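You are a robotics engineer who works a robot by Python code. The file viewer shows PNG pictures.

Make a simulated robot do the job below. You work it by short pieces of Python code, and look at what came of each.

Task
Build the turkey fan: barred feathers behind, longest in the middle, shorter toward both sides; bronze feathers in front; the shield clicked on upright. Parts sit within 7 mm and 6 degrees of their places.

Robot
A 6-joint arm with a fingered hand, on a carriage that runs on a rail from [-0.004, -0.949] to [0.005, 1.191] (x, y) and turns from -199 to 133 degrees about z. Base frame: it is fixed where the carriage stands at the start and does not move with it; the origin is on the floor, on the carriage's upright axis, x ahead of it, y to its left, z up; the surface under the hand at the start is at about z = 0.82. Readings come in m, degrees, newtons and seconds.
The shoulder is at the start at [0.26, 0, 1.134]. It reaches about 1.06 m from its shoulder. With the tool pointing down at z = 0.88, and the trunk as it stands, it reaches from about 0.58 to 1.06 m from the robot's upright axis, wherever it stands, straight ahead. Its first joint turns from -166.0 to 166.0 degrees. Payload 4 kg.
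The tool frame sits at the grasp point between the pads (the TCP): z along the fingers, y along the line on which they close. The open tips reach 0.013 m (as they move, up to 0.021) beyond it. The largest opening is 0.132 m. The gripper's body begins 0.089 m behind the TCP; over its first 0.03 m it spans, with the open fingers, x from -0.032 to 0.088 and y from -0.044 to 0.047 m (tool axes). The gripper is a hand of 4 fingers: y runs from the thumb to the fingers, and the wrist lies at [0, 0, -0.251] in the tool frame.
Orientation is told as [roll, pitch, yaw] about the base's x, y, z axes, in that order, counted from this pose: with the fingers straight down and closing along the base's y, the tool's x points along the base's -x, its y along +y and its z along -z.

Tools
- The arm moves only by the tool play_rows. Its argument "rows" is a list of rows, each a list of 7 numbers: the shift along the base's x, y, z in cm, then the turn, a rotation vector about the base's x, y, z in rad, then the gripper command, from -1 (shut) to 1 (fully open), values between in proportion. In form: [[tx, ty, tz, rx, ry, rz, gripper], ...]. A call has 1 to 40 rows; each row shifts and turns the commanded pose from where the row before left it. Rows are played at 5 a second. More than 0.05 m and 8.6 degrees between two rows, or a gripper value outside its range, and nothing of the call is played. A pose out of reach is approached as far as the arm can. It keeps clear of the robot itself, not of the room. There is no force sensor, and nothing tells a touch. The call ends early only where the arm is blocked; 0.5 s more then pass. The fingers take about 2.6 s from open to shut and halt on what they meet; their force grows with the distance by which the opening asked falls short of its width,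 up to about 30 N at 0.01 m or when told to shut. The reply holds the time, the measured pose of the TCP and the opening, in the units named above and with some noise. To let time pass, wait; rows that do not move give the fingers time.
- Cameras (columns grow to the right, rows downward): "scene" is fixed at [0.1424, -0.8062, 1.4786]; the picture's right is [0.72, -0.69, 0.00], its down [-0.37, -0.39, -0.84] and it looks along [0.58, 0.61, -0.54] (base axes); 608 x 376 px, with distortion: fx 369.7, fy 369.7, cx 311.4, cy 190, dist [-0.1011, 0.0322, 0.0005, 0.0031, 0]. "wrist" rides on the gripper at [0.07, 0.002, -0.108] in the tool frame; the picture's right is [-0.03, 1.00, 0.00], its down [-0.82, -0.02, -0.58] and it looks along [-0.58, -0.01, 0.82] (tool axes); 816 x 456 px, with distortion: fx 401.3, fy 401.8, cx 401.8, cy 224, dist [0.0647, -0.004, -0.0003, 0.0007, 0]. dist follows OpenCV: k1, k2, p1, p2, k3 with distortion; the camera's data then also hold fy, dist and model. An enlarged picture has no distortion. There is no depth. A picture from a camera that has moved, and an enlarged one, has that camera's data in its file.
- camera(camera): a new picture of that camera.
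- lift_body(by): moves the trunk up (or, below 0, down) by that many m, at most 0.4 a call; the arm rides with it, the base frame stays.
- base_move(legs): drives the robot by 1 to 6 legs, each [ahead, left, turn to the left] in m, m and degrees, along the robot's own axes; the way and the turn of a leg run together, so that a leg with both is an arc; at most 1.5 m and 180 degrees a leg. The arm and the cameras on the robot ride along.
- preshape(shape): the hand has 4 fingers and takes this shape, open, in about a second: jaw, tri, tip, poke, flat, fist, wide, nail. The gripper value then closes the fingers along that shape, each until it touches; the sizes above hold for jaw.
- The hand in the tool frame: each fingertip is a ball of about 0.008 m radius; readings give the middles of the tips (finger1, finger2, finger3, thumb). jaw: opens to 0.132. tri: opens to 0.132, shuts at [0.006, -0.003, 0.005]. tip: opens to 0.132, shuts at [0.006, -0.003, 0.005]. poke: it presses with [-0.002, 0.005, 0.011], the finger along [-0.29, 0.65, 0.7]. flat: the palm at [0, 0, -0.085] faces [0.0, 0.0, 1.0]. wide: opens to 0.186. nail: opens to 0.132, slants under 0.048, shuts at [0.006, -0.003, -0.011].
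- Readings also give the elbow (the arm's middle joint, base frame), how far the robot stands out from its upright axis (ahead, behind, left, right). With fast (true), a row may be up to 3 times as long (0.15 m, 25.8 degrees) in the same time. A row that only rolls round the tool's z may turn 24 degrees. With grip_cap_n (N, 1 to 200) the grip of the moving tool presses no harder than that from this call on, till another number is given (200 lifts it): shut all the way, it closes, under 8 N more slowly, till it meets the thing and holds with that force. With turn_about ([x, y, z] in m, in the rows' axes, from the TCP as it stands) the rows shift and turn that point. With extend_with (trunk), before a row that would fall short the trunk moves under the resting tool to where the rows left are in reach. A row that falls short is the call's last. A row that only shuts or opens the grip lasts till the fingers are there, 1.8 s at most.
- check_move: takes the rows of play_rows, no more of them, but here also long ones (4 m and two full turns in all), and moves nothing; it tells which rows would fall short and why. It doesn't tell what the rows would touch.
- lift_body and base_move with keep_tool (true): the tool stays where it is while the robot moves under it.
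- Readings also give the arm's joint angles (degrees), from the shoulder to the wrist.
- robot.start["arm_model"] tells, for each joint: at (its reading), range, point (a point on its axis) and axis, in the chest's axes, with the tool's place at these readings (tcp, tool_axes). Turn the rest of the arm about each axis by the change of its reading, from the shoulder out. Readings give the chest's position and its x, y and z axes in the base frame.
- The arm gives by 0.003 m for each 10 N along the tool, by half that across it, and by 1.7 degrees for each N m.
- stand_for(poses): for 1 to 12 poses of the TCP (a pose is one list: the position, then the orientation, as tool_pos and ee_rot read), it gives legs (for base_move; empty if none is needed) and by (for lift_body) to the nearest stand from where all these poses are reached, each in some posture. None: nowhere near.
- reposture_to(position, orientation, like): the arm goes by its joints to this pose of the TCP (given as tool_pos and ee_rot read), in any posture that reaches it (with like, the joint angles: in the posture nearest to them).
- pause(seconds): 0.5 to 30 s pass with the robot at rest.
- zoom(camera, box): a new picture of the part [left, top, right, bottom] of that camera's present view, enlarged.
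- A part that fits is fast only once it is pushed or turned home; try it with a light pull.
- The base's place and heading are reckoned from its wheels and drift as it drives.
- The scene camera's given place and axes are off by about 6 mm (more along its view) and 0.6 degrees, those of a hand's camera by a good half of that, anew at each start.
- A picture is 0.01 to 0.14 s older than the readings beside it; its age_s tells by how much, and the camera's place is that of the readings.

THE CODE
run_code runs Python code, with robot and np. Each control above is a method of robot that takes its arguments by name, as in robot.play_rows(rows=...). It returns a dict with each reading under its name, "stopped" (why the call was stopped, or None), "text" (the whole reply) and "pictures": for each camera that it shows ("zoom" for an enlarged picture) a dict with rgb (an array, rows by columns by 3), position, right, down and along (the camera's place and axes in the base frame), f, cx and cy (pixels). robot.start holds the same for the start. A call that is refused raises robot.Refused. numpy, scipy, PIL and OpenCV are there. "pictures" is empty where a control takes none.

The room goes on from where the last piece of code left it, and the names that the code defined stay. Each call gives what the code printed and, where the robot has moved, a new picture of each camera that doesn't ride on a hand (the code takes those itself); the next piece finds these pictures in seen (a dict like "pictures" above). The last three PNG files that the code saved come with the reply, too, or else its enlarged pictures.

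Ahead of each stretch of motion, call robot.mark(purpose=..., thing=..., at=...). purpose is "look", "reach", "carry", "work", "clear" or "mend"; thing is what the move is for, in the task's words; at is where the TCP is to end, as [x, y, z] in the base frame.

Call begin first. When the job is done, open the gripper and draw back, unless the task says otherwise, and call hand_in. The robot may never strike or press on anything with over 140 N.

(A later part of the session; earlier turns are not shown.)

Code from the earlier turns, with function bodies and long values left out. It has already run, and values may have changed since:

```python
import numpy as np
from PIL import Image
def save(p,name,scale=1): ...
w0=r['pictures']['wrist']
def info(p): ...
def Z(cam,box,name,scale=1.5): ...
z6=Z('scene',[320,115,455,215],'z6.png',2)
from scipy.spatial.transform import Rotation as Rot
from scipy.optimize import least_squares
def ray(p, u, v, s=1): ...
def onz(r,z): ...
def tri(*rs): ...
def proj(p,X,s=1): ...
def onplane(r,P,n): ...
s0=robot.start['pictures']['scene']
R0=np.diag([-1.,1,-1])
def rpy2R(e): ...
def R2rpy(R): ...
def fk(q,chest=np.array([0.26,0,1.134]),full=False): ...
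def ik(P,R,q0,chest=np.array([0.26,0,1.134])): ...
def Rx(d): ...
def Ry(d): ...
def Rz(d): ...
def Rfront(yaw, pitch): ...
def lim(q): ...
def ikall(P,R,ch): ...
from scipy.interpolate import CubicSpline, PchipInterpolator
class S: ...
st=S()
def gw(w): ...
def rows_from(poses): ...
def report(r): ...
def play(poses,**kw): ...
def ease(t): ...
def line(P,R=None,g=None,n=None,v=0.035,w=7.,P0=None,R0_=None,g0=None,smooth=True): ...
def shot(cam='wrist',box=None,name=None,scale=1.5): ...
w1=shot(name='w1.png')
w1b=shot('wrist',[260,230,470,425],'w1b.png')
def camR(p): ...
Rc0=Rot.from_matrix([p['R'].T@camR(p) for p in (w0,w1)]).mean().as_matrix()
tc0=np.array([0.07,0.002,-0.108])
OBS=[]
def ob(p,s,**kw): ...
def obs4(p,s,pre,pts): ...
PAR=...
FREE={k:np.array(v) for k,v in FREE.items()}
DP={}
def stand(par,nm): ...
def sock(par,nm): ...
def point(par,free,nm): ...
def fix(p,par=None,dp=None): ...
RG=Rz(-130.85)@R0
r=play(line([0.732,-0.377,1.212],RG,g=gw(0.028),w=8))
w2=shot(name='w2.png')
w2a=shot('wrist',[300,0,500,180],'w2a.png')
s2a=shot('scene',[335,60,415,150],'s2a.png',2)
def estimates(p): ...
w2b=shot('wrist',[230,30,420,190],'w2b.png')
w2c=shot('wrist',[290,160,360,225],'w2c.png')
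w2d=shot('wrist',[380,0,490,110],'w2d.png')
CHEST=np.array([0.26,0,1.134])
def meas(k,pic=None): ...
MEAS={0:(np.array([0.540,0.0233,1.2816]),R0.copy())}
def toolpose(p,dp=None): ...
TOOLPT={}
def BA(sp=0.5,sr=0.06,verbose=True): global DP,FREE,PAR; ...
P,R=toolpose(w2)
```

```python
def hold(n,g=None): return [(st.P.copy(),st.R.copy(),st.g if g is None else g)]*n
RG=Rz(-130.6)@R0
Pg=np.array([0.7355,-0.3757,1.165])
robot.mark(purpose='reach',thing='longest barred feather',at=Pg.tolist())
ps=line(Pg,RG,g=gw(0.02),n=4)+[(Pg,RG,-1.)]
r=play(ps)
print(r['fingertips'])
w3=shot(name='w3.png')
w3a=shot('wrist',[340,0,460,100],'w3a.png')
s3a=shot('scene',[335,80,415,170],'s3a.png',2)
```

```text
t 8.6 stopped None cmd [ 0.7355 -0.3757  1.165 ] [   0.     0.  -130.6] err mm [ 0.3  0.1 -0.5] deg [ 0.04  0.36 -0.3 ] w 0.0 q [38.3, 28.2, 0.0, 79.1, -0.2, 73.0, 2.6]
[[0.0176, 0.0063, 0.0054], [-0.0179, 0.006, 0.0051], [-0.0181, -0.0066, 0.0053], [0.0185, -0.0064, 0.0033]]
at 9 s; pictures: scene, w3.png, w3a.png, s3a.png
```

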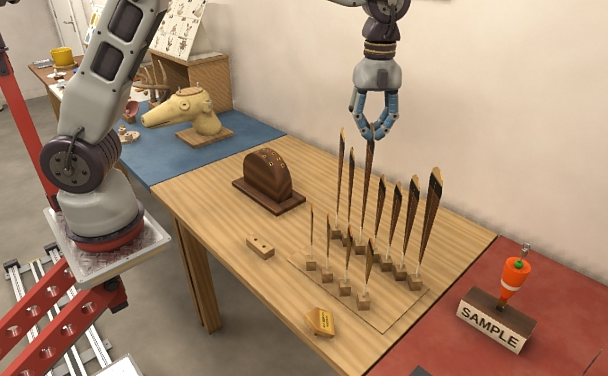

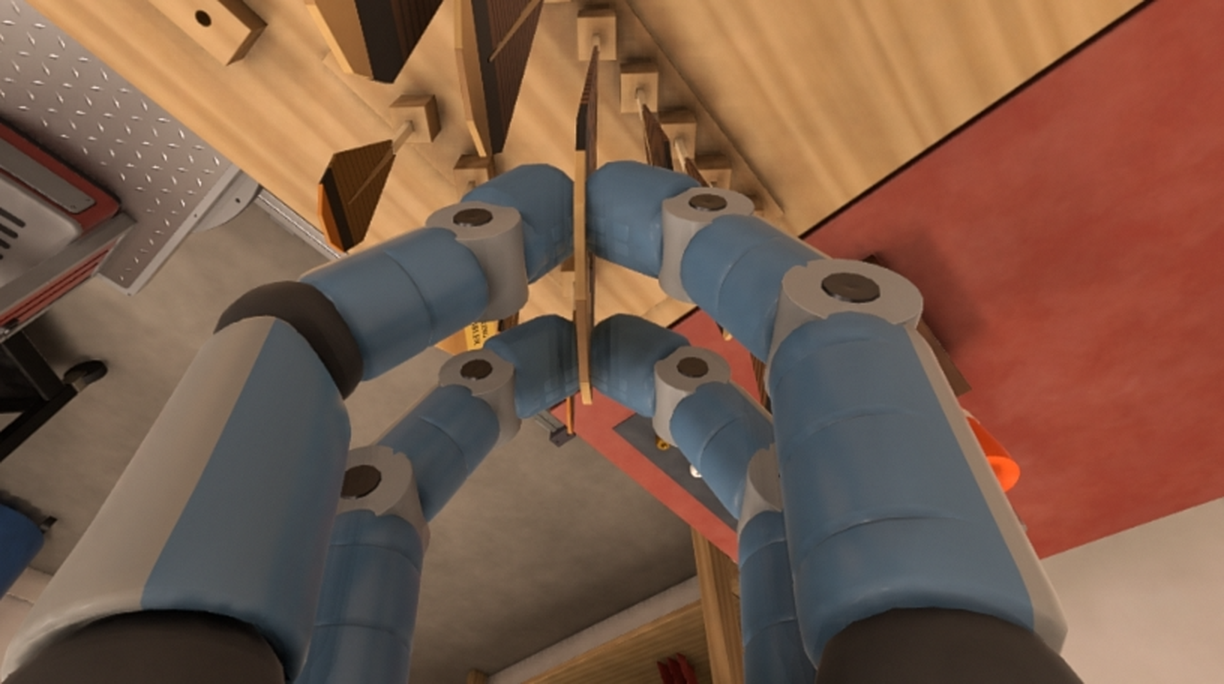

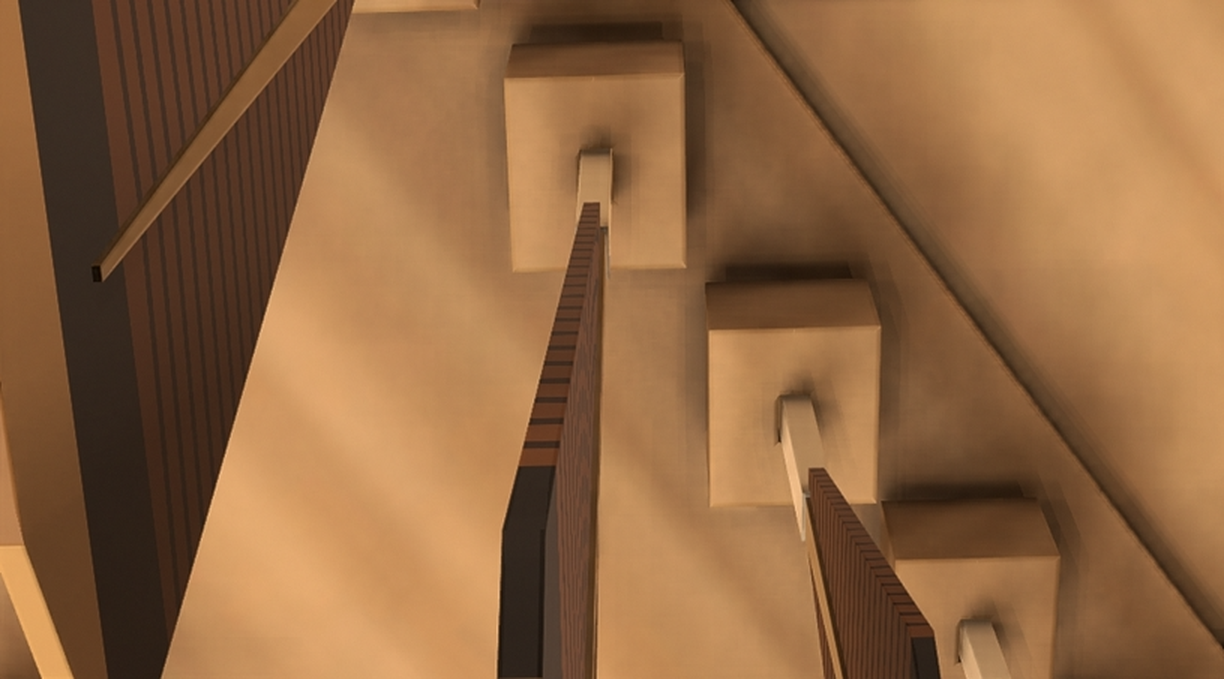

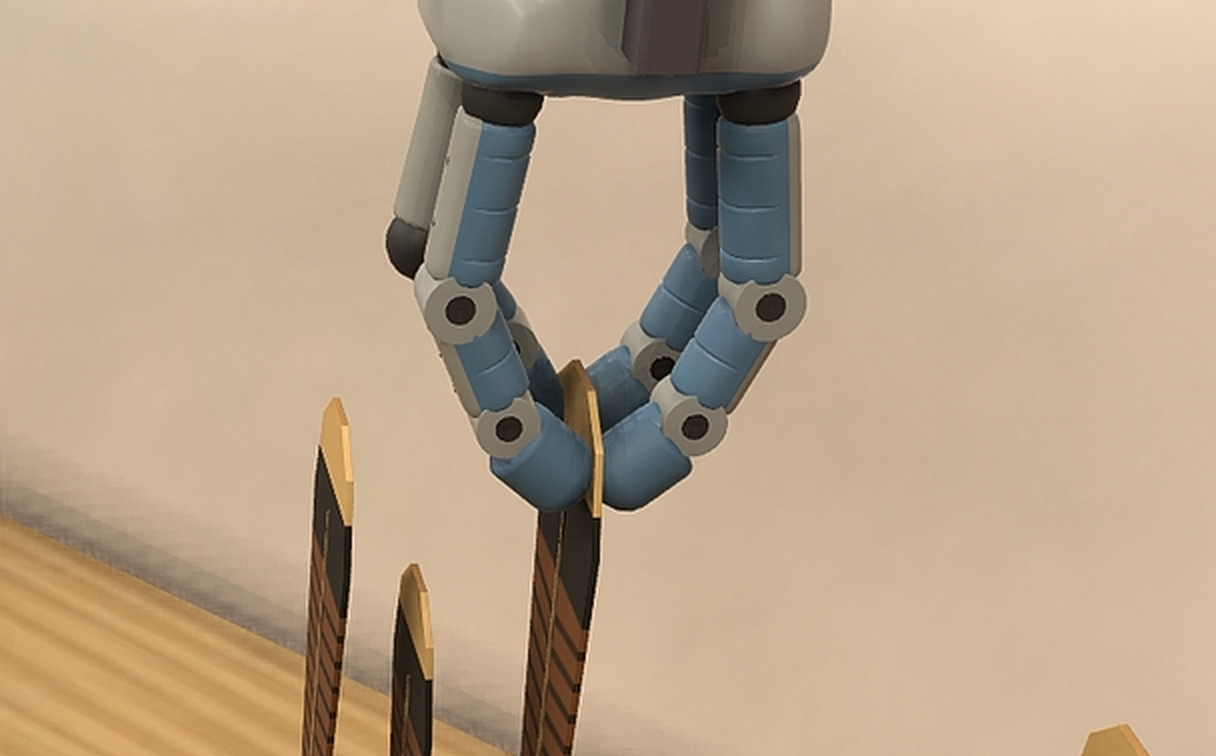

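```python
robot.mark(purpose='carry',thing='longest barred feather',at=[0.75,0.006,1.277])
r=play(line(st.P+[0,0,0.055],n=6))
print(r['fingertips'])
w4=shot(name='w4.png')
w4a=shot('wrist',[340,0,460,100],'w4a.png')
s4a=shot('scene',[335,185,395,255],'s4a.png',2)
```

```text
t 10.2 stopped None cmd [ 0.7355 -0.3757  1.22  ] [   0.     0.  -130.6] err mm [0.5 0.7 1.6] deg [ 0.04  0.36 -0.3 ] w 0.0 q [38.3, 27.2, 0.0, 72.1, -0.2, 81.0, 2.5]
[[0.0178, 0.0062, 0.004], [-0.0169, 0.0064, 0.0047], [-0.018, -0.0052, 0.0043], [0.0184, -0.0049, 0.0034]]
at 10 s; pictures: scene, w4.png, w4a.png, s4a.png
```

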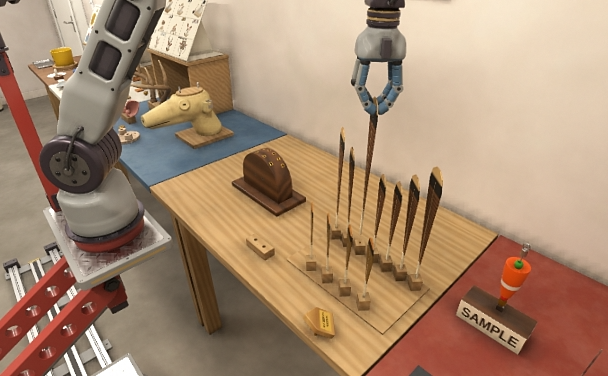

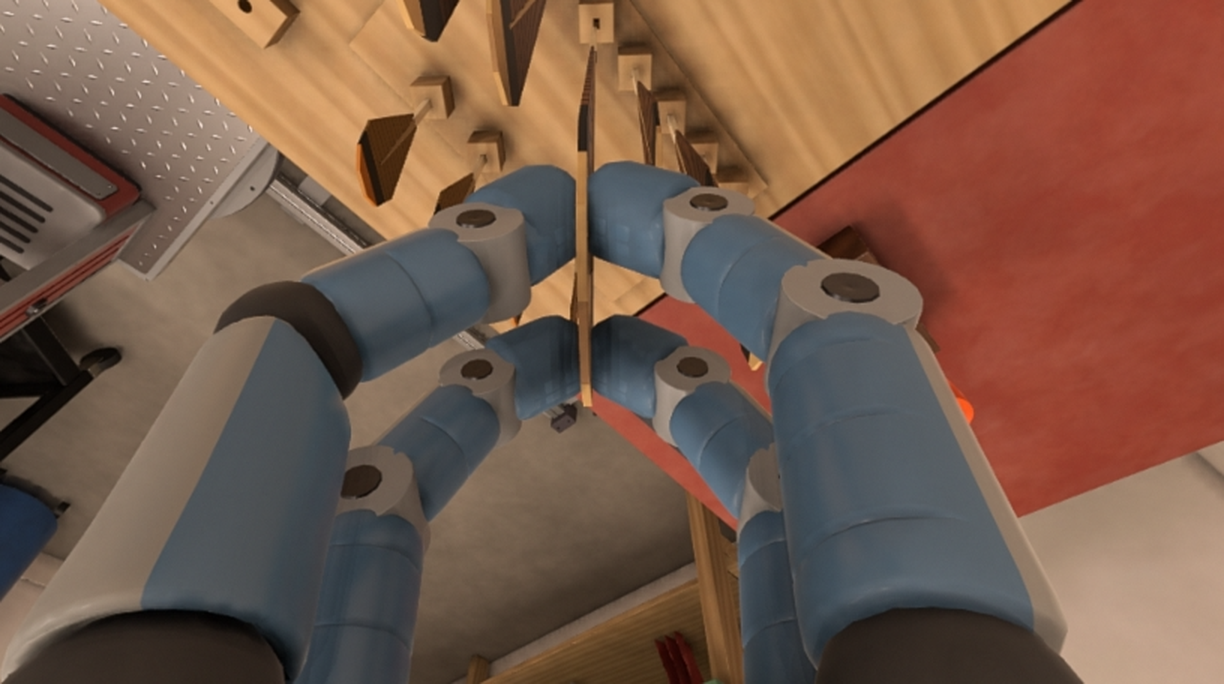

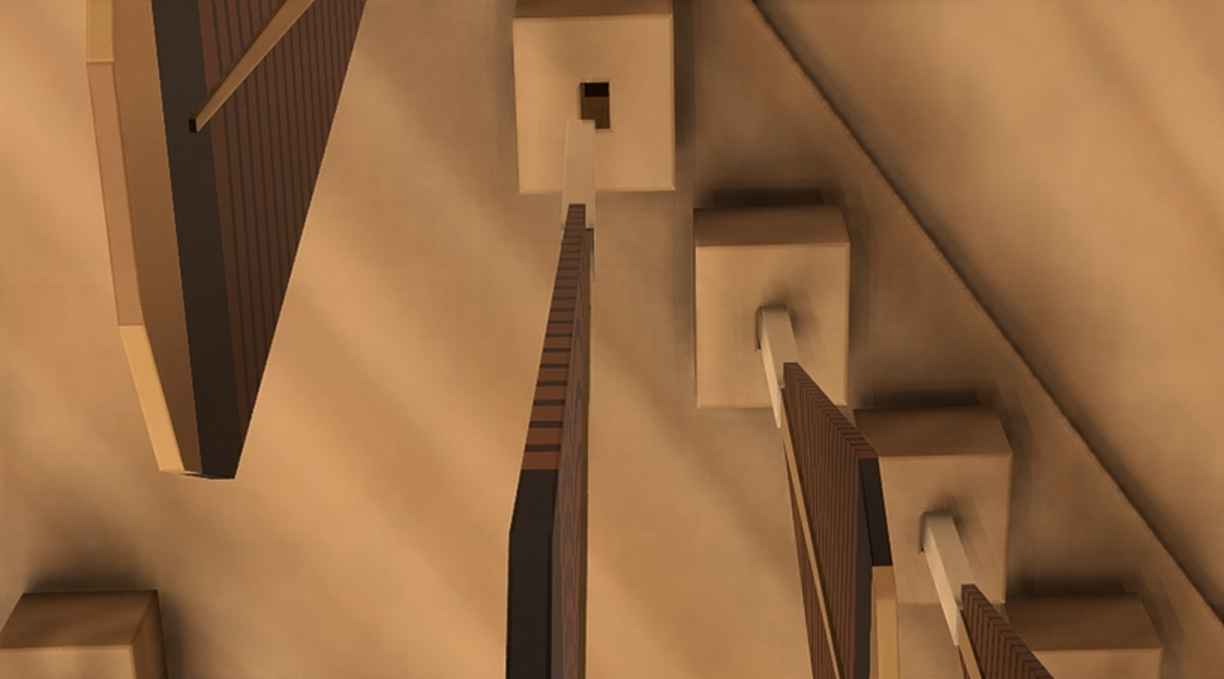

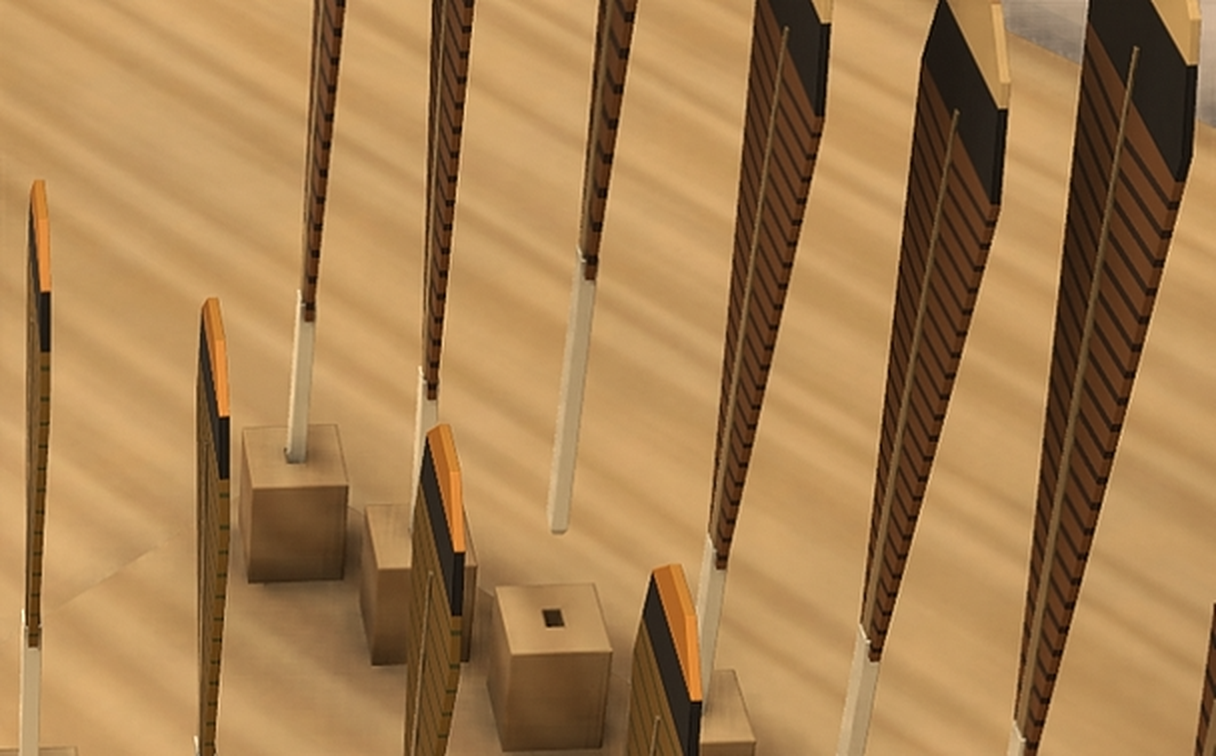

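```python
obs4(w3a,1.5,'B2',[(504,77),(685,73),(686,267),(513,271)])
obs4(w3a,1.5,'B3',[(707,329),(881,326),(875,502),(710,505)])
obs4(w4a,1.5,'B2',[(513,17),(674,14),(675,190),(520,193)])
obs4(w4a,1.5,'B3',[(694,246),(850,243),None,(697,407)])
obs4(s4a,2,'B2',[(495,586),(595,583),(613,652),(511,655)])
obs4(s4a,2,'B0',[(243,427),(337,424),(349,485),(253,488)])
TOOLPT.update(pin1=(np.array([0.018,0.0005,0.004]),3),pin2=(np.array([-0.018,0.0005,0.004]),3))
BA()
P,R=toolpose(w4);fw=fix(w4a);fs=fix(s4a)
print('f',w4a['f'],s4a['f'])
print('hole',[R.T@(onz(ray(fw,*c,1.5),PAR['rack'][2])-P)*1e3 for c in [(580,81),(609,81),(610,129)]])
X,e=tri(ray(fw,581,121+22,1.5),ray(fs,559,533-8,2));print(X,e,R.T@(X-P), X-stand(PAR,'B2'))
zt=(R.T@(X-P))[2]
for c in [(567,121),(595,121),(581,121)]: print(R.T@(onplane(ray(fw,*c,1.5),P+R[:,2]*zt,R[:,2])-P)*1e3)
print('vane start',tri(ray(fw,577,205+28,1.5),ray(fs,589,263,2)))
print('vane y at pinch',[R.T@(onplane(ray(fix(w4),*c,1.5),P+R[:,2]*z,R[:,2])-P)*1e3 for c,z in [((582.5,152),0.005),((586,403),-0.003)]])
im=Image.fromarray(s4a['rgb']).crop((255,240,305,280)).resize((800,640),Image.BICUBIC);im.save('c1.png')
im=Image.fromarray(w4a['rgb']).crop((360,40,430,110)).resize((700,700),Image.BICUBIC);im.save('c2.png')
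```

```text
rms 0.7227669050405383 [('B6_0', 'wrist', 1, array([-1.3,  3.7])), ('f3a', 'scene', 2, array([ 4.6, -0.2])), ('f2a', 'scene', 2, array([-3.1, -0.1])), ('f1a', 'scene', 2, array([-2.4,  0.3]))]
sc [ 8.1455  4.9973 -8.1808 -0.2318 -0.282   0.2295] 
   +- [2.7973 2.9047 1.8219 0.0813 0.1115 0.2135]
wc [ 3.3542  2.3282 -1.0114  0.1557 -0.4674 -0.459 ] 
   +- [1.4839 1.2921 1.123  0.0877 0.1216 0.2173]
rack [ 0.6036 -0.3308  0.8594 -0.3107  0.0546  0.129   0.04    0.0416 49.5232  0.0119] 
   +- [0.0006 0.0006 0.002  0.2203 0.0002 0.0006 0.0003 0.0002 0.2478 0.0001]
mount [ 0.7503  0.0065  0.8824 -0.2731  0.0902 14.9251  0.0319 10.9524 32.8964  0.0901  0.044   0.018   0.0154] 
   +- [0.0013 0.0014 0.0021 0.2323 0.0009 0.1395 0.0002 0.1289 0.3249 0.0009 0.0003 0.0002 0.0009]
{0: array([ 0.1 , -0.23,  0.15, -0.06, -0.  , -0.03]), 1: array([-0.02,  0.85,  0.06,  0.05, -0.04, -0.03]), 2: array([-0.03,  0.  , -0.31,  0.03,  0.02,  0.06]), 3: array([-0.35, -0.24,  0.2 , -0.02,  0.03,  0.01]), 4: array([ 0.23, -0.25, -0.04, -0.02, -0.02,  0.01])}
f 1881.1 1979.8
hole [array([  3.7116,  -3.6344, 361.11  ]), array([  3.6486,   0.7022, 361.0902]), array([ -2.8573,   0.7323, 361.1135])]
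[ 0.7311 -0.3741  0.8879] [0.00029348798913560593, 0.00029348798913560615] [-0.     -0.0029  0.3326] [-0.0013  0.0006  0.0285]
[  2.8822  -5.1161 332.6035]
[  2.822   -1.1536 332.6035]
[  2.8521  -3.1349 332.6035]
vane start (array([ 0.7335, -0.373 ,  0.9604]), [0.0005529359087862574, 0.0005529359087860982])
vane y at pinch [array([34.3046, -0.2165,  5.    ]), array([-22.5326,  -1.1795,  -3.    ])]
at 10 s; pictures: c1.png, c2.png
```

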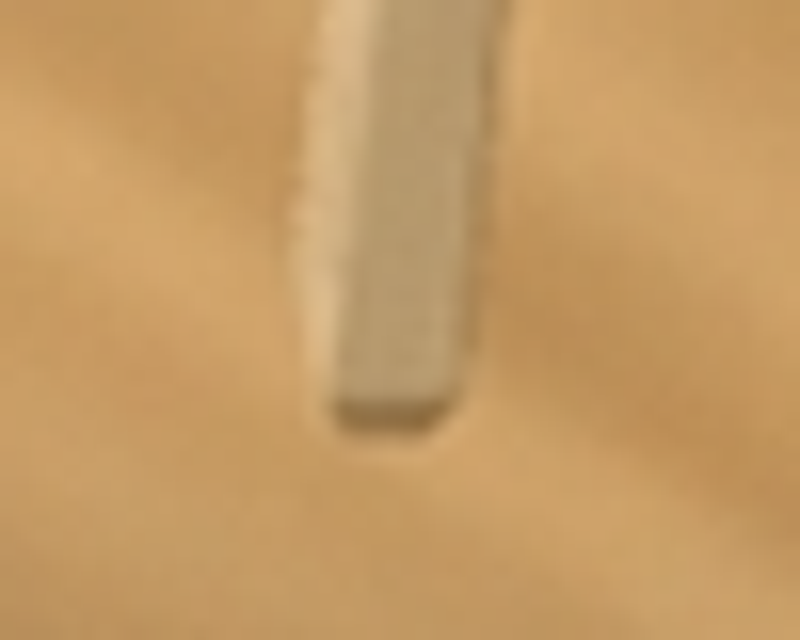

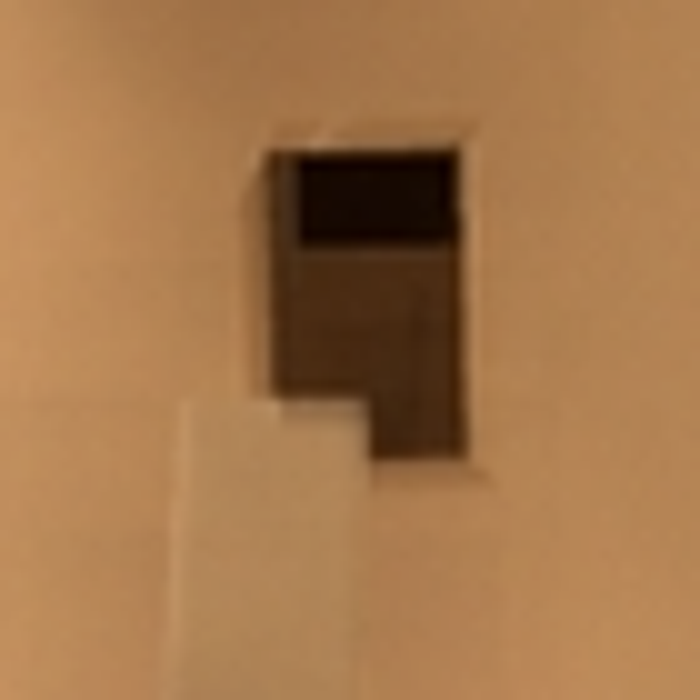

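```python
from scipy.spatial import cKDTree
from scipy.spatial.transform import RotationSpline
LEN={'B0':.311,'B1':.276,'B2':.346,'B3':.241,'B4':.241,'B5':.276,'B6':.311,'Z0':.189,'Z1':.189,'Z2':.189,'Z3':.189}
def fcloud(nm):
    L=LEN[nm]
    ss,hw=([0,.072,.0721,L-.036,L-.010,L],[.003,.003,.0045,.032,.024,.010]) if nm[0]=='B' else ([0,.072,.0721,L-.042,L-.014,L],[.003,.003,.0045,.0225,.017,.007])
    pts=[]
    for s in np.linspace(0,L,int(L/.004)):
        h=np.interp(s,ss,hw)
        for u in np.linspace(-h,h,max(2,int(2*h/.004)+1)): pts.append([u,0,s])
    return np.array(pts)
FC={k:fcloud(k) for k in LEN}
# feather frames: columns u,n,s ; origin at quill tip
def rackframe(nm): return stand(PAR,nm)-[0,0,.0265],Rz(PAR['rack'][8])
def sockframe(nm,h=-0.0265):
    X,Rk=sock(PAR,nm); return X+Rk[:,2]*h,Rk@Rz(90)
WHERE={k:('rack',k) for k in LEN}
def boxcloud(c,half,R=np.eye(3),d=.005):
    g=[np.linspace(-h,h,max(2,int(2*h/d)+1)) for h in half];G=np.array(np.meshgrid(*g)).reshape(3,-1).T
    G=G[(np.abs(np.abs(G)-half)<1e-9).any(1)]
    return G@R.T+c
def obstacles(skip=()):
    O={}
    for k,(w,nm) in WHERE.items():
        if k in skip or w=='hand': continue
        X,R=rackframe(nm) if w=='rack' else sockframe(nm)
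        O[k]=FC[k]@R.T+X
    O['stands']=np.vstack([boxcloud(stand(PAR,k)-[0,0,.015],np.array([.012,.012,.015]),Rz(PAR['rack'][8])) for k in LEN])
    m=PAR['mount'];pts=[]
    for a in np.linspace(-90,90,60):
        for x in np.linspace(-.044,.014,12): pts.append([x,.09*np.sin(np.radians(a)),.09*np.cos(np.radians(a))])
        for rr in np.linspace(0,.09,18): pts.append([-.044,rr*np.sin(np.radians(a)),rr*np.cos(np.radians(a))])
    O['mount']=np.vstack([np.array(pts)+m[:3],boxcloud(m[:3]+[-.015,0,-.022],np.array([.029,.09,.022])),boxcloud(np.array([m[0]-.015,m[1],.834]),np.array([.055,.118,.008]))])
    O['block']=boxcloud(np.array([.535,-.215,.838]),np.array([.016,.042,.013]))
    O['deer']=boxcloud(np.array([.72,.52,.95]),np.array([.2,.08,.13]),d=.02)
    O['table']=boxcloud(np.array([.77,-.14,.815]),np.array([.3,.46,.01]),d=.01)
    return {k:cKDTree(v) for k,v in O.items()}
def handspheres(w):
    yc=w/2+.008;S_=[]
    t=np.clip(w/0.132,0,1)
    ch=np.array([[yc,.005],[yc+.016*(1-t),-.009-.007*t],[.034+.036*t+.008*min(1,w/.03),-.040],[.028,-.087]])
    for sx in (-1,1):
        for sy in (-1,1):
            for i in range(3):
                for s in np.linspace(0,1,5):
                    y,z=ch[i]*(1-s)+ch[i+1]*s;S_.append([sx*.018,sy*y,z,[.0085,.009,.011][i]])
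    for x in (-.015,.015):
        for y in (-.027,0,.027):
            for z in (-.105,-.125): S_.append([x,y,z,.02])
    for z in np.linspace(-.15,-.26,6): S_.append([0,0,z,.045 if z>-.2 else .06])
    S_+= [[.045,0,-.115,.015],[.072,0.012,-.112,.02],[.072,-0.012,-.112,.02]]
    return np.array(S_)
def clearance(poses,held=None,skip=(),start=0):
    O=obstacles(skip);best={}
    prev=(st.P,st.R,st.g)
    for j,cur in enumerate(poses):
        for s in (0.34,0.67,1):
            P=prev[0]*(1-s)+cur[0]*s;R=Rot.from_rotvec(Rot.from_matrix(cur[1]@prev[1].T).as_rotvec()*s).as_matrix()@prev[1]
            if j<start: continue
            hs=handspheres((cur[2]+1)*.066);Xh=hs[:,:3]@R.T+P
            for k,T in O.items():
                d=(T.query(Xh)[0]-hs[:,3]).min()
                if d<best.get(('hand',k),(9,))[0]: best[('hand',k)]=(d,j)
                if held is not None:
                    d=T.query((FC[held[0]]@held[2].T+held[1])@R.T+P)[0].min()
                    if d<best.get(('held',k),(9,))[0]: best[('held',k)]=(d,j)
        prev=cur
    print(len(poses),'rows;',[(k,round(v[0]*1e3),v[1]) for k,v in sorted(best.items(),key=lambda kv:kv[1][0]) if v[0]<.04])
def curve(wps,v=0.04,w=7.5,g=None,acc=3,dec=4):
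    # wps: list of (P,R); smooth path from the current pose, speed ramps at both ends
    Ps=[st.P]+[np.array(p,float) for p,_ in wps];Rs=[st.R]+[r for _,r in wps]
    d=[max(np.linalg.norm(Ps[i+1]-Ps[i])/v,np.degrees(Rot.from_matrix(Rs[i+1]@Rs[i].T).magnitude())/w) for i in range(len(wps))]
    t=np.r_[0,np.cumsum(d)];cp=PchipInterpolator(t,np.array(Ps))
    rv=np.array([Rot.from_matrix(r@Rs[0].T).as_rotvec() for r in Rs]);cr=PchipInterpolator(t,rv)
    tt=np.linspace(0,t[-1],600);PP=cp(tt);RR=Rot.from_rotvec(cr(tt))
    ds=np.maximum(np.linalg.norm(np.diff(PP,axis=0),axis=1)/v,np.degrees((RR[1:]*RR[:-1].inv()).magnitude())/w);s=np.r_[0,np.cumsum(ds)]
    n=2
    while True:
        i=np.arange(n)+.5;sp=np.minimum(1,np.minimum(i/acc,(n-i)/dec))
        if sp.sum()>=s[-1]: break
        n+=1
    ti=np.interp(np.cumsum(sp)/sp.sum()*s[-1],s,tt)
    gs=[st.g]*n if g is None else [g((j+1)/n) if callable(g) else st.g+(g-st.g)*(j+1)/n for j in range(n)]
    return [(cp(x),Rot.from_rotvec(cr(x)).as_matrix()@Rs[0],gg) for x,gg in zip(ti,gs)]
def heldframe(tip,top,yawdeg=0.):
    s=np.array(top,float)-tip;s/=np.linalg.norm(s);n=Rz(yawdeg)@np.array([0,-1.,0]);n-=s*(n@s);n/=np.linalg.norm(n)
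    return np.array(tip,float),np.stack([np.cross(n,s),n,s],1)
def tool_for(frame,held):
    X,Rf=frame;R=Rf@held[2].T
    return X-R@held[1],R
held=('B2',*heldframe(np.array([-0.0001,-0.0031,0.3326]),[0.001,-0.0005,0.005]));WHERE['B2']=('hand',None)
Pt,Rt=tool_for(sockframe('S_3',0.012),held);print(Pt,R2rpy(Rt))
ps=curve([([0.772,-0.338,1.275],Rz(-127)@R0),([0.79,-0.26,1.318],Rz(-115)@R0),([0.768,-0.08,1.33],Rz(-95)@R0),(Pt,Rt)])
clearance(ps,held)
print(robot.check_move(rows=rows_from(ps))['text'])
```

```text
[0.7508 0.0055 1.3171] [  0.4547   0.1924 -90.2716]
15 rows; [(('held', 'mount'), 12, 14), (('held', 'B3'), 22, 1), (('held', 'B1'), 23, 4), (('held', 'stands'), 30, 0), (('held', 'B0'), 30, 5)]
every row is in reach
fingertips at the last pose, as now bent (base frame): [[0.757, 0.023, 1.314], [0.757, -0.013, 1.314], [0.746, -0.013, 1.314], [0.746, 0.023, 1.314]]
at 10 s; pictures: scene
```

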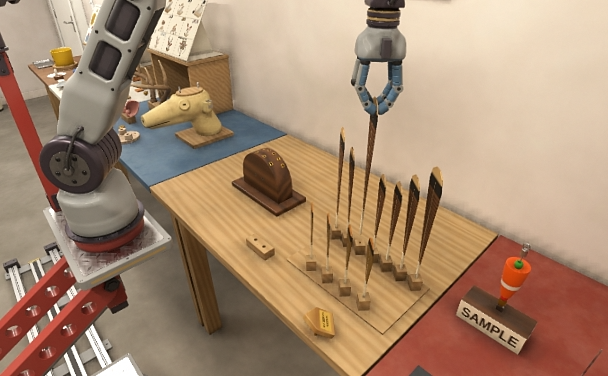

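```python
def around(cam,X,half,name=None,scale=1.5):
    base=fix(dict(w0,P=st.P,R=st.R,k=len(st.log))) if cam=='wrist' else fix(s0)
    u,v=proj(base,X)[0];W,Hh=(816,456) if cam=='wrist' else (608,376)
    hx=half;hy=half*Hh/W
    u=np.clip(u,hx,W-hx);v=np.clip(v,hy,Hh-hy)
    return shot(cam,[u-hx,v-hy,u+hx,v+hy],name,scale)
ps=curve([([0.772,-0.338,1.275],Rz(-127)@R0),([0.79,-0.26,1.318],Rz(-115)@R0),([0.768,-0.08,1.33],Rz(-95)@R0),(Pt,Rt)],v=0.035)
r=play(ps)
print(r['fingertips'])
Xs=sock(PAR,'S_3')[0]
w5=shot(name='w5.png')
w5a=around('wrist',Xs,60,'w5a.png')
s5a=around('scene',Xs,30,'s5a.png',2)
```

```text
t 14.1 stopped None cmd [0.7508 0.0055 1.3171] [  0.45   0.19 -90.27] err mm [-0.9  0.5 -0.7] deg [-0.09 -0.24 -0.23] w 0.0 q [-0.5, 9.7, 0.0, 82.9, 0.2, 86.9, 1.0]
[[0.0178, 0.0062, 0.004], [-0.0169, 0.0064, 0.0047], [-0.018, -0.0052, 0.0043], [0.0184, -0.0049, 0.0034]]
at 14 s; pictures: scene, w5.png, w5a.png, s5a.png
```

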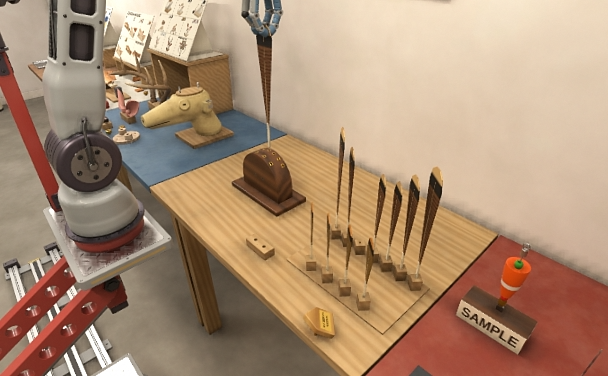

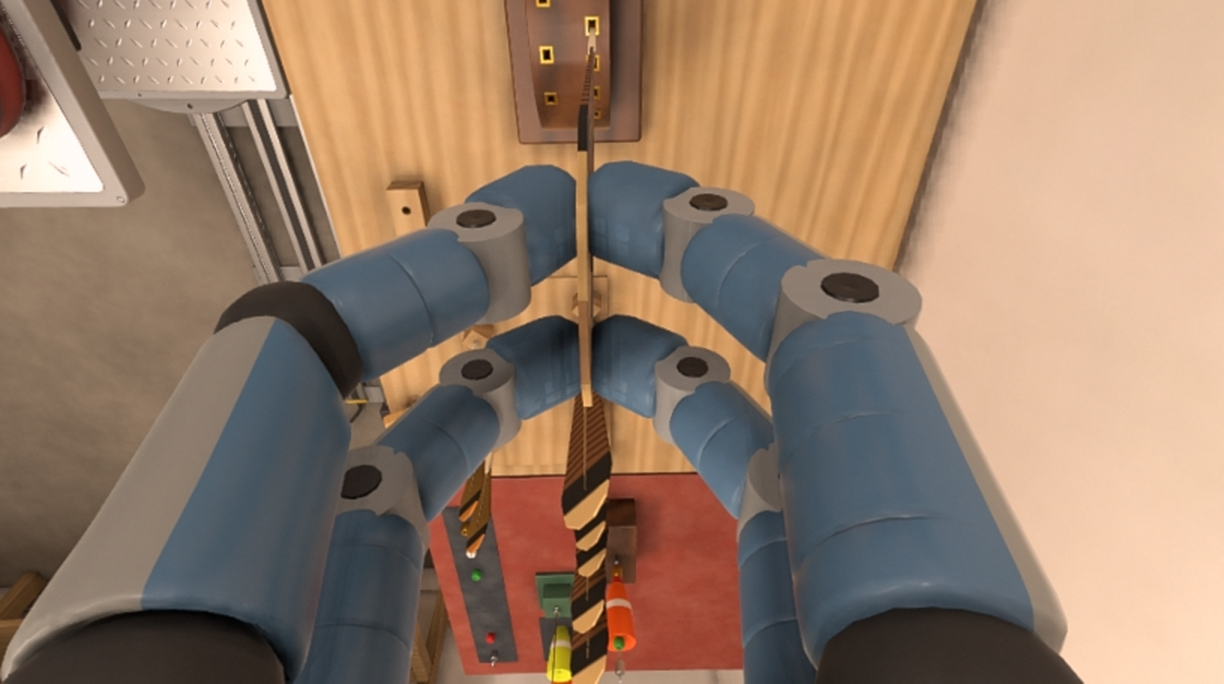

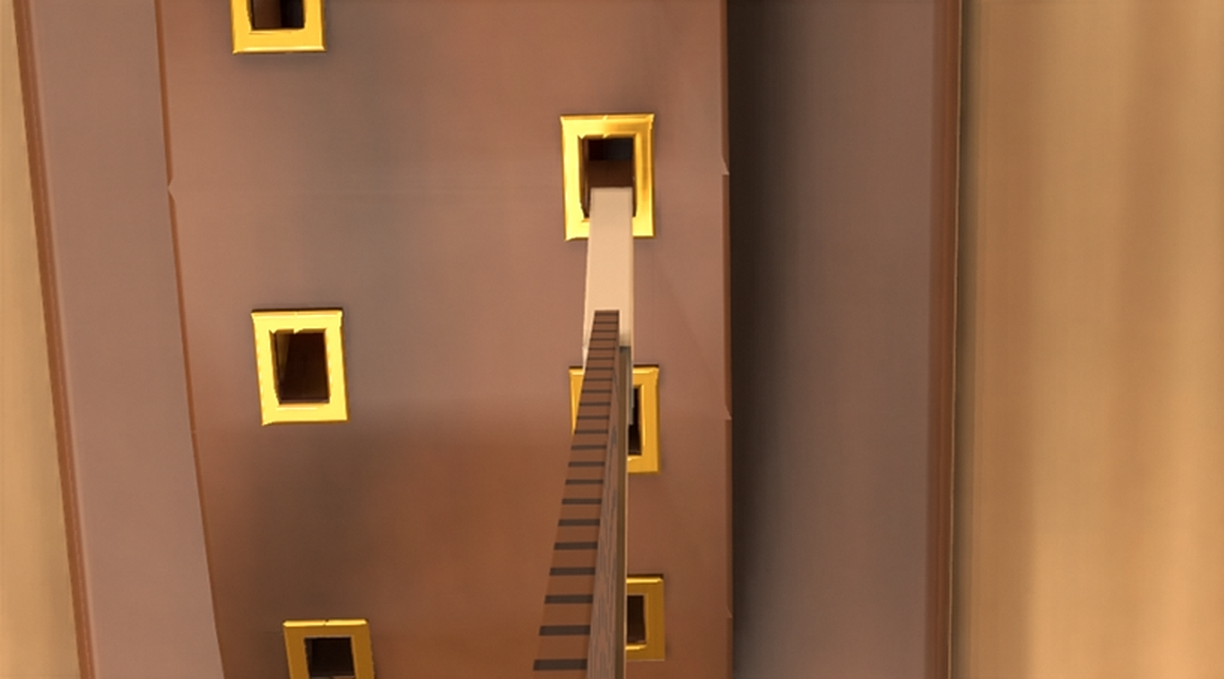

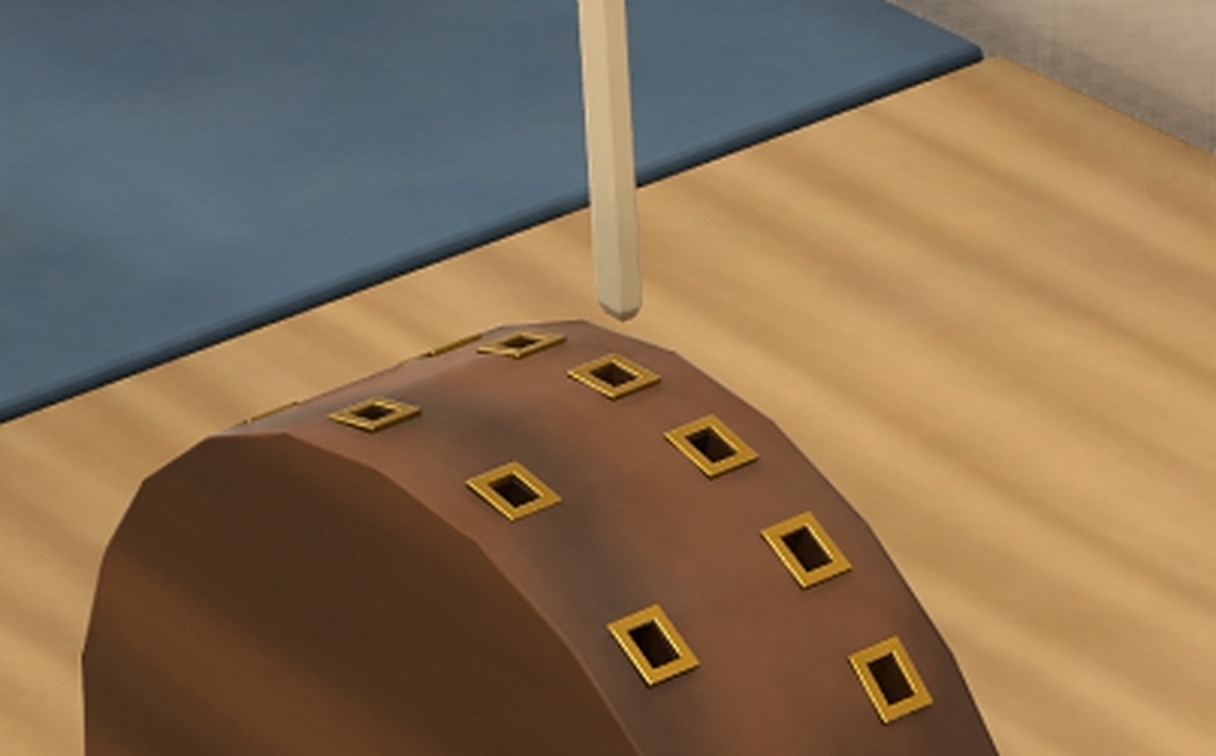

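```python
ob(w5a,1.5,S_3=(608.7,176.5),F_1=(301,367),S_2=(615,419))
ob(s5a,2,S_3=(614,376),S_2=(711.5,445),S_1=(806,549),S_0=(890,679),S_4=(521,343),F_0=(653.5,645),F_1=(514,490),F_2=(375,413))
BA(verbose=False);print(PAR['mount'],PAR['wc'],PAR['sc'])
def rel(nm,wp,w_sock,w_edge,held,sp=None,s_sock=None,s_tip=None,gap=None):
    Xm,Rf=sockframe(nm,0);fw=fix(wp);P,R=toolpose(wp)
    Xs=onplane(ray(fw,*w_sock,1.5),Xm,Rf[:,2])
    tipk=P+R@held[1];gk=(tipk-Xm)@Rf[:,2];uh=R@held[2][:,0]
    def tipat(g): return onplane(ray(fw,*w_edge,1.5),Xm+Rf[:,2]*(g+0.0008),Rf[:,2])-uh*0.003-Rf[:,2]*0.0008
    print('sock vs model',(Rf.T@(Xs-Xm)*1e3).round(2),'gap kin',round(gk*1e3,1),'offset u,n,s',(Rf.T@(tipat(gk)-Xs)*1e3).round(2))
    g=gk if gap is None else gap
    if sp is not None:
        fs=fix(sp);d0=np.array(s_tip)-np.array(s_sock)
        gs=np.linspace(gk-.01,gk+.01,201);e=[proj(fs,tipat(x),2)[0]-proj(fs,Xs,2)[0]-d0 for x in gs]
        i=np.argmin(np.linalg.norm(e,axis=1));g=gs[i]
        print('gap scene',round(g*1e3,1),'resid px',e[i].round(1),'offset',(Rf.T@(tipat(g)-Xs)*1e3).round(2))
    Ra=R@held[2];print('tilt deg about u,n,s',np.degrees(Rot.from_matrix(Rf.T@Ra).as_rotvec()).round(2),'tip in tool',R.T@(tipat(g)-P))
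    return Rf.T@(tipat(g)-Xs),Rf
off,Rf=rel('S_3',w5a,(608.7,176.5),(611.5,188),held,s5a,(614,376),(620,314))
```

```text
[ 0.7506  0.008   0.8806 -0.2025  0.0905 14.9047  0.0319 10.9545 32.8912  0.0904  0.0441  0.0181  0.0154] [ 3.7914  3.5724 -1.4364  0.1985 -0.4426 -0.519 ] [ 6.6247  1.8825 -7.0642 -0.2415 -0.2918  0.3057]
sock vs model [-0.06 -0.02  0.  ] gap kin 13.1 offset u,n,s [-1.85 -0.37 13.12]
gap scene 11.0 resid px [ 0.8 -0.4] offset [-2.18 -0.35 11.02]
tilt deg about u,n,s [-0.1   0.04 -0.31] tip in tool [-0.0001 -0.0028  0.3347]
at 14 s; pictures: none, as the robot has not moved
```

```python
def toward(off,Rf,h,n=3):
    d=Rf@np.array([-off[0],-off[1],0]);dz=Rf[:,2]*(h-off[2]);P0=st.P.copy()
    return [(P0+d*min(1,(i+1)/max(1,n-1))+dz*ease((i+1)/n),st.R.copy(),st.g) for i in range(n)]
r=play(toward(off,Rf,0.003))
w6a=around('wrist',Xs,60,'w6a.png')
s6a=around('scene',Xs,30,'s6a.png',2)
```

```text
t 14.9 stopped None cmd [0.7504 0.0077 1.3091] [  0.45   0.19 -90.27] err mm [0.4 0.8 0.9] deg [-0.09 -0.24 -0.23] w 0.0 q [-0.8, 9.5, 0.0, 84.2, 0.2, 85.7, 1.3]
at 15 s; pictures: scene, w6a.png, s6a.png
```

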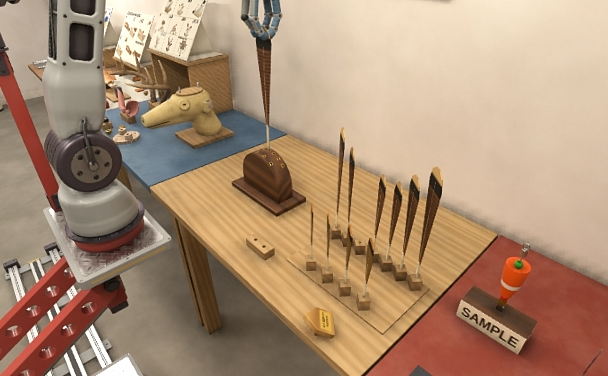

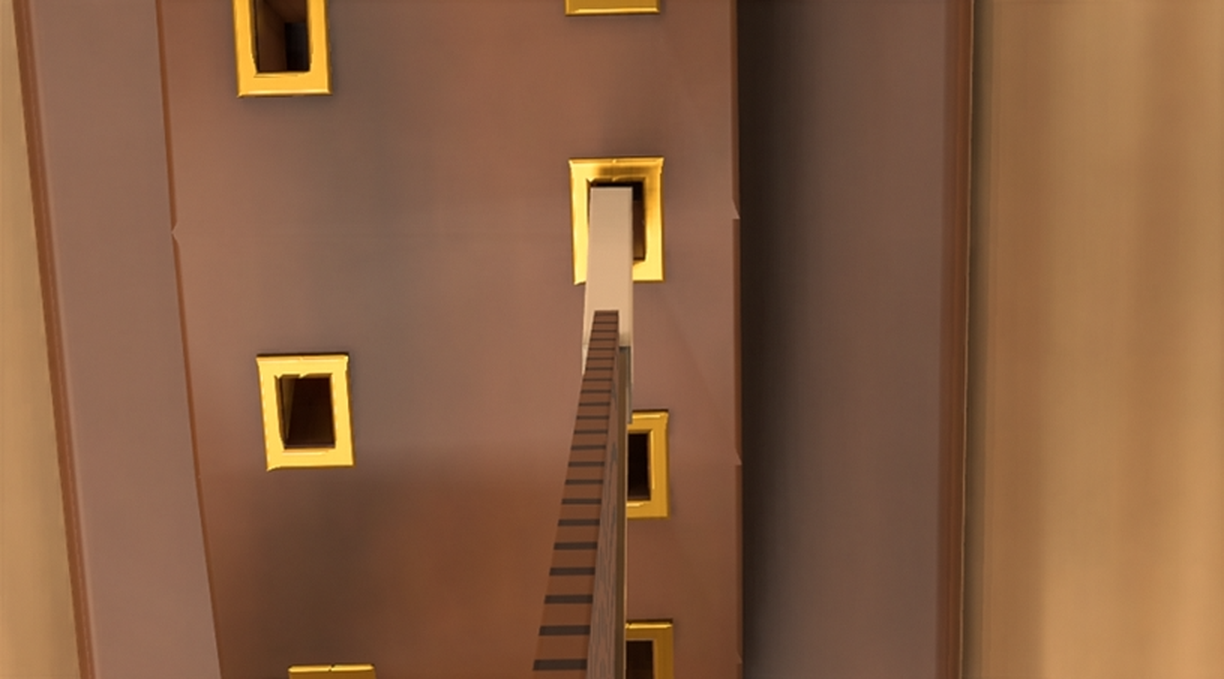

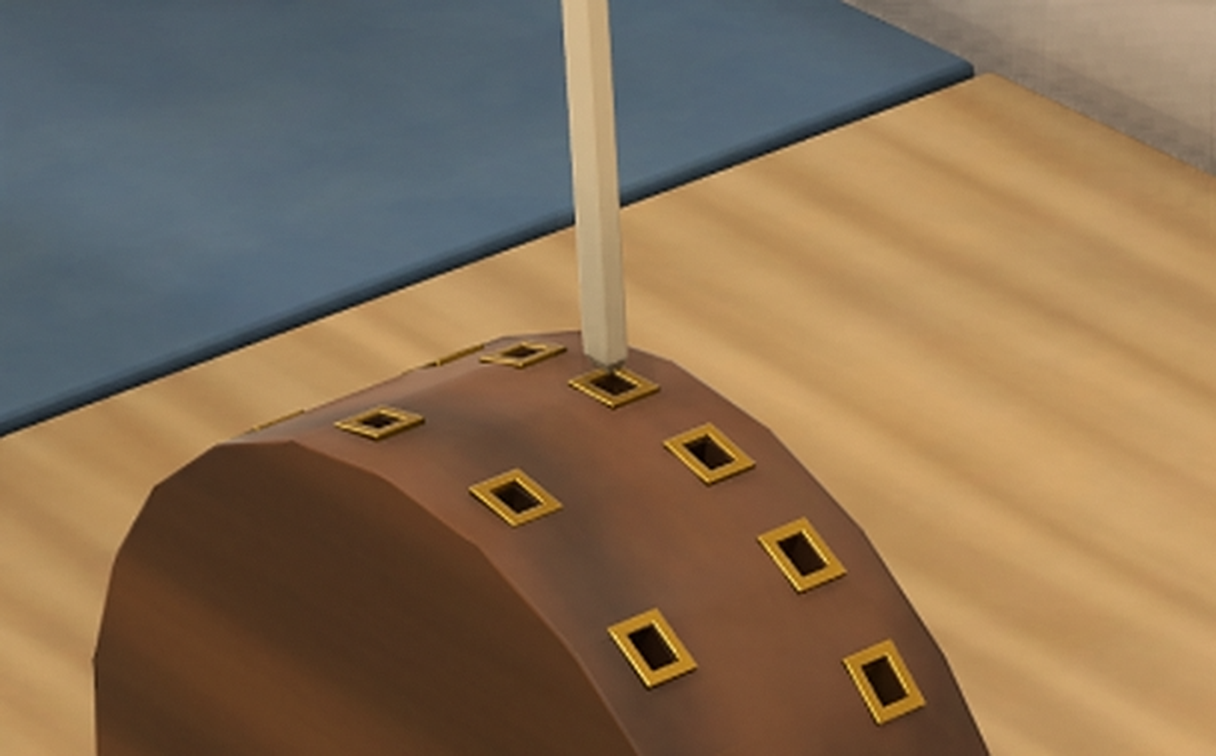

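```python
off,Rf=rel('S_3',w6a,(617.5,220),(611.5,187),held,s6a,(614.5,385),(604.5,366))
robot.mark(purpose='work',thing='longest barred feather',at=(st.P+Rf[:,2]*(-0.026-off[2])).tolist())
P0=st.P.copy();d=Rf@np.array([-off[0],-off[1],0])
ps=[(P0+d+Rf[:,2]*(h-off[2]),st.R.copy(),-1.) for h in (0.002,-0.001,-0.005,-0.011,-0.017,-0.022,-0.025,-0.026)]
Pmouth=P0+d-Rf[:,2]*off[2]
r=play(ps)
print(r['fingertips'])
w7=shot(name='w7.png')
w7a=around('wrist',Xs,60,'w7a.png')
s7a=around('scene',Xs+[0,0,.015],45,'s7a.png',2)
```

```text
sock vs model [ 0.24 -0.8   0.  ] gap kin 6.2 offset u,n,s [1.04 0.46 6.22]
gap scene 3.3 resid px [ 3.9 -0.8] offset [0.59 0.48 3.32]
tilt deg about u,n,s [-0.17  0.   -0.31] tip in tool [-0.0001 -0.0028  0.3355]
t 16.8 stopped None cmd [0.7509 0.0071 1.2798] [  0.45   0.19 -90.27] err mm [-0.6 -0.   0.8] deg [-0.09 -0.24 -0.23] w 0.0 q [-0.7, 9.5, 0.0, 88.8, 0.2, 81.1, 1.2]
[[0.0178, 0.0062, 0.004], [-0.0169, 0.0064, 0.0047], [-0.018, -0.0052, 0.0043], [0.0184, -0.0049, 0.0034]]
at 17 s; pictures: scene, w7.png, w7a.png, s7a.png
```

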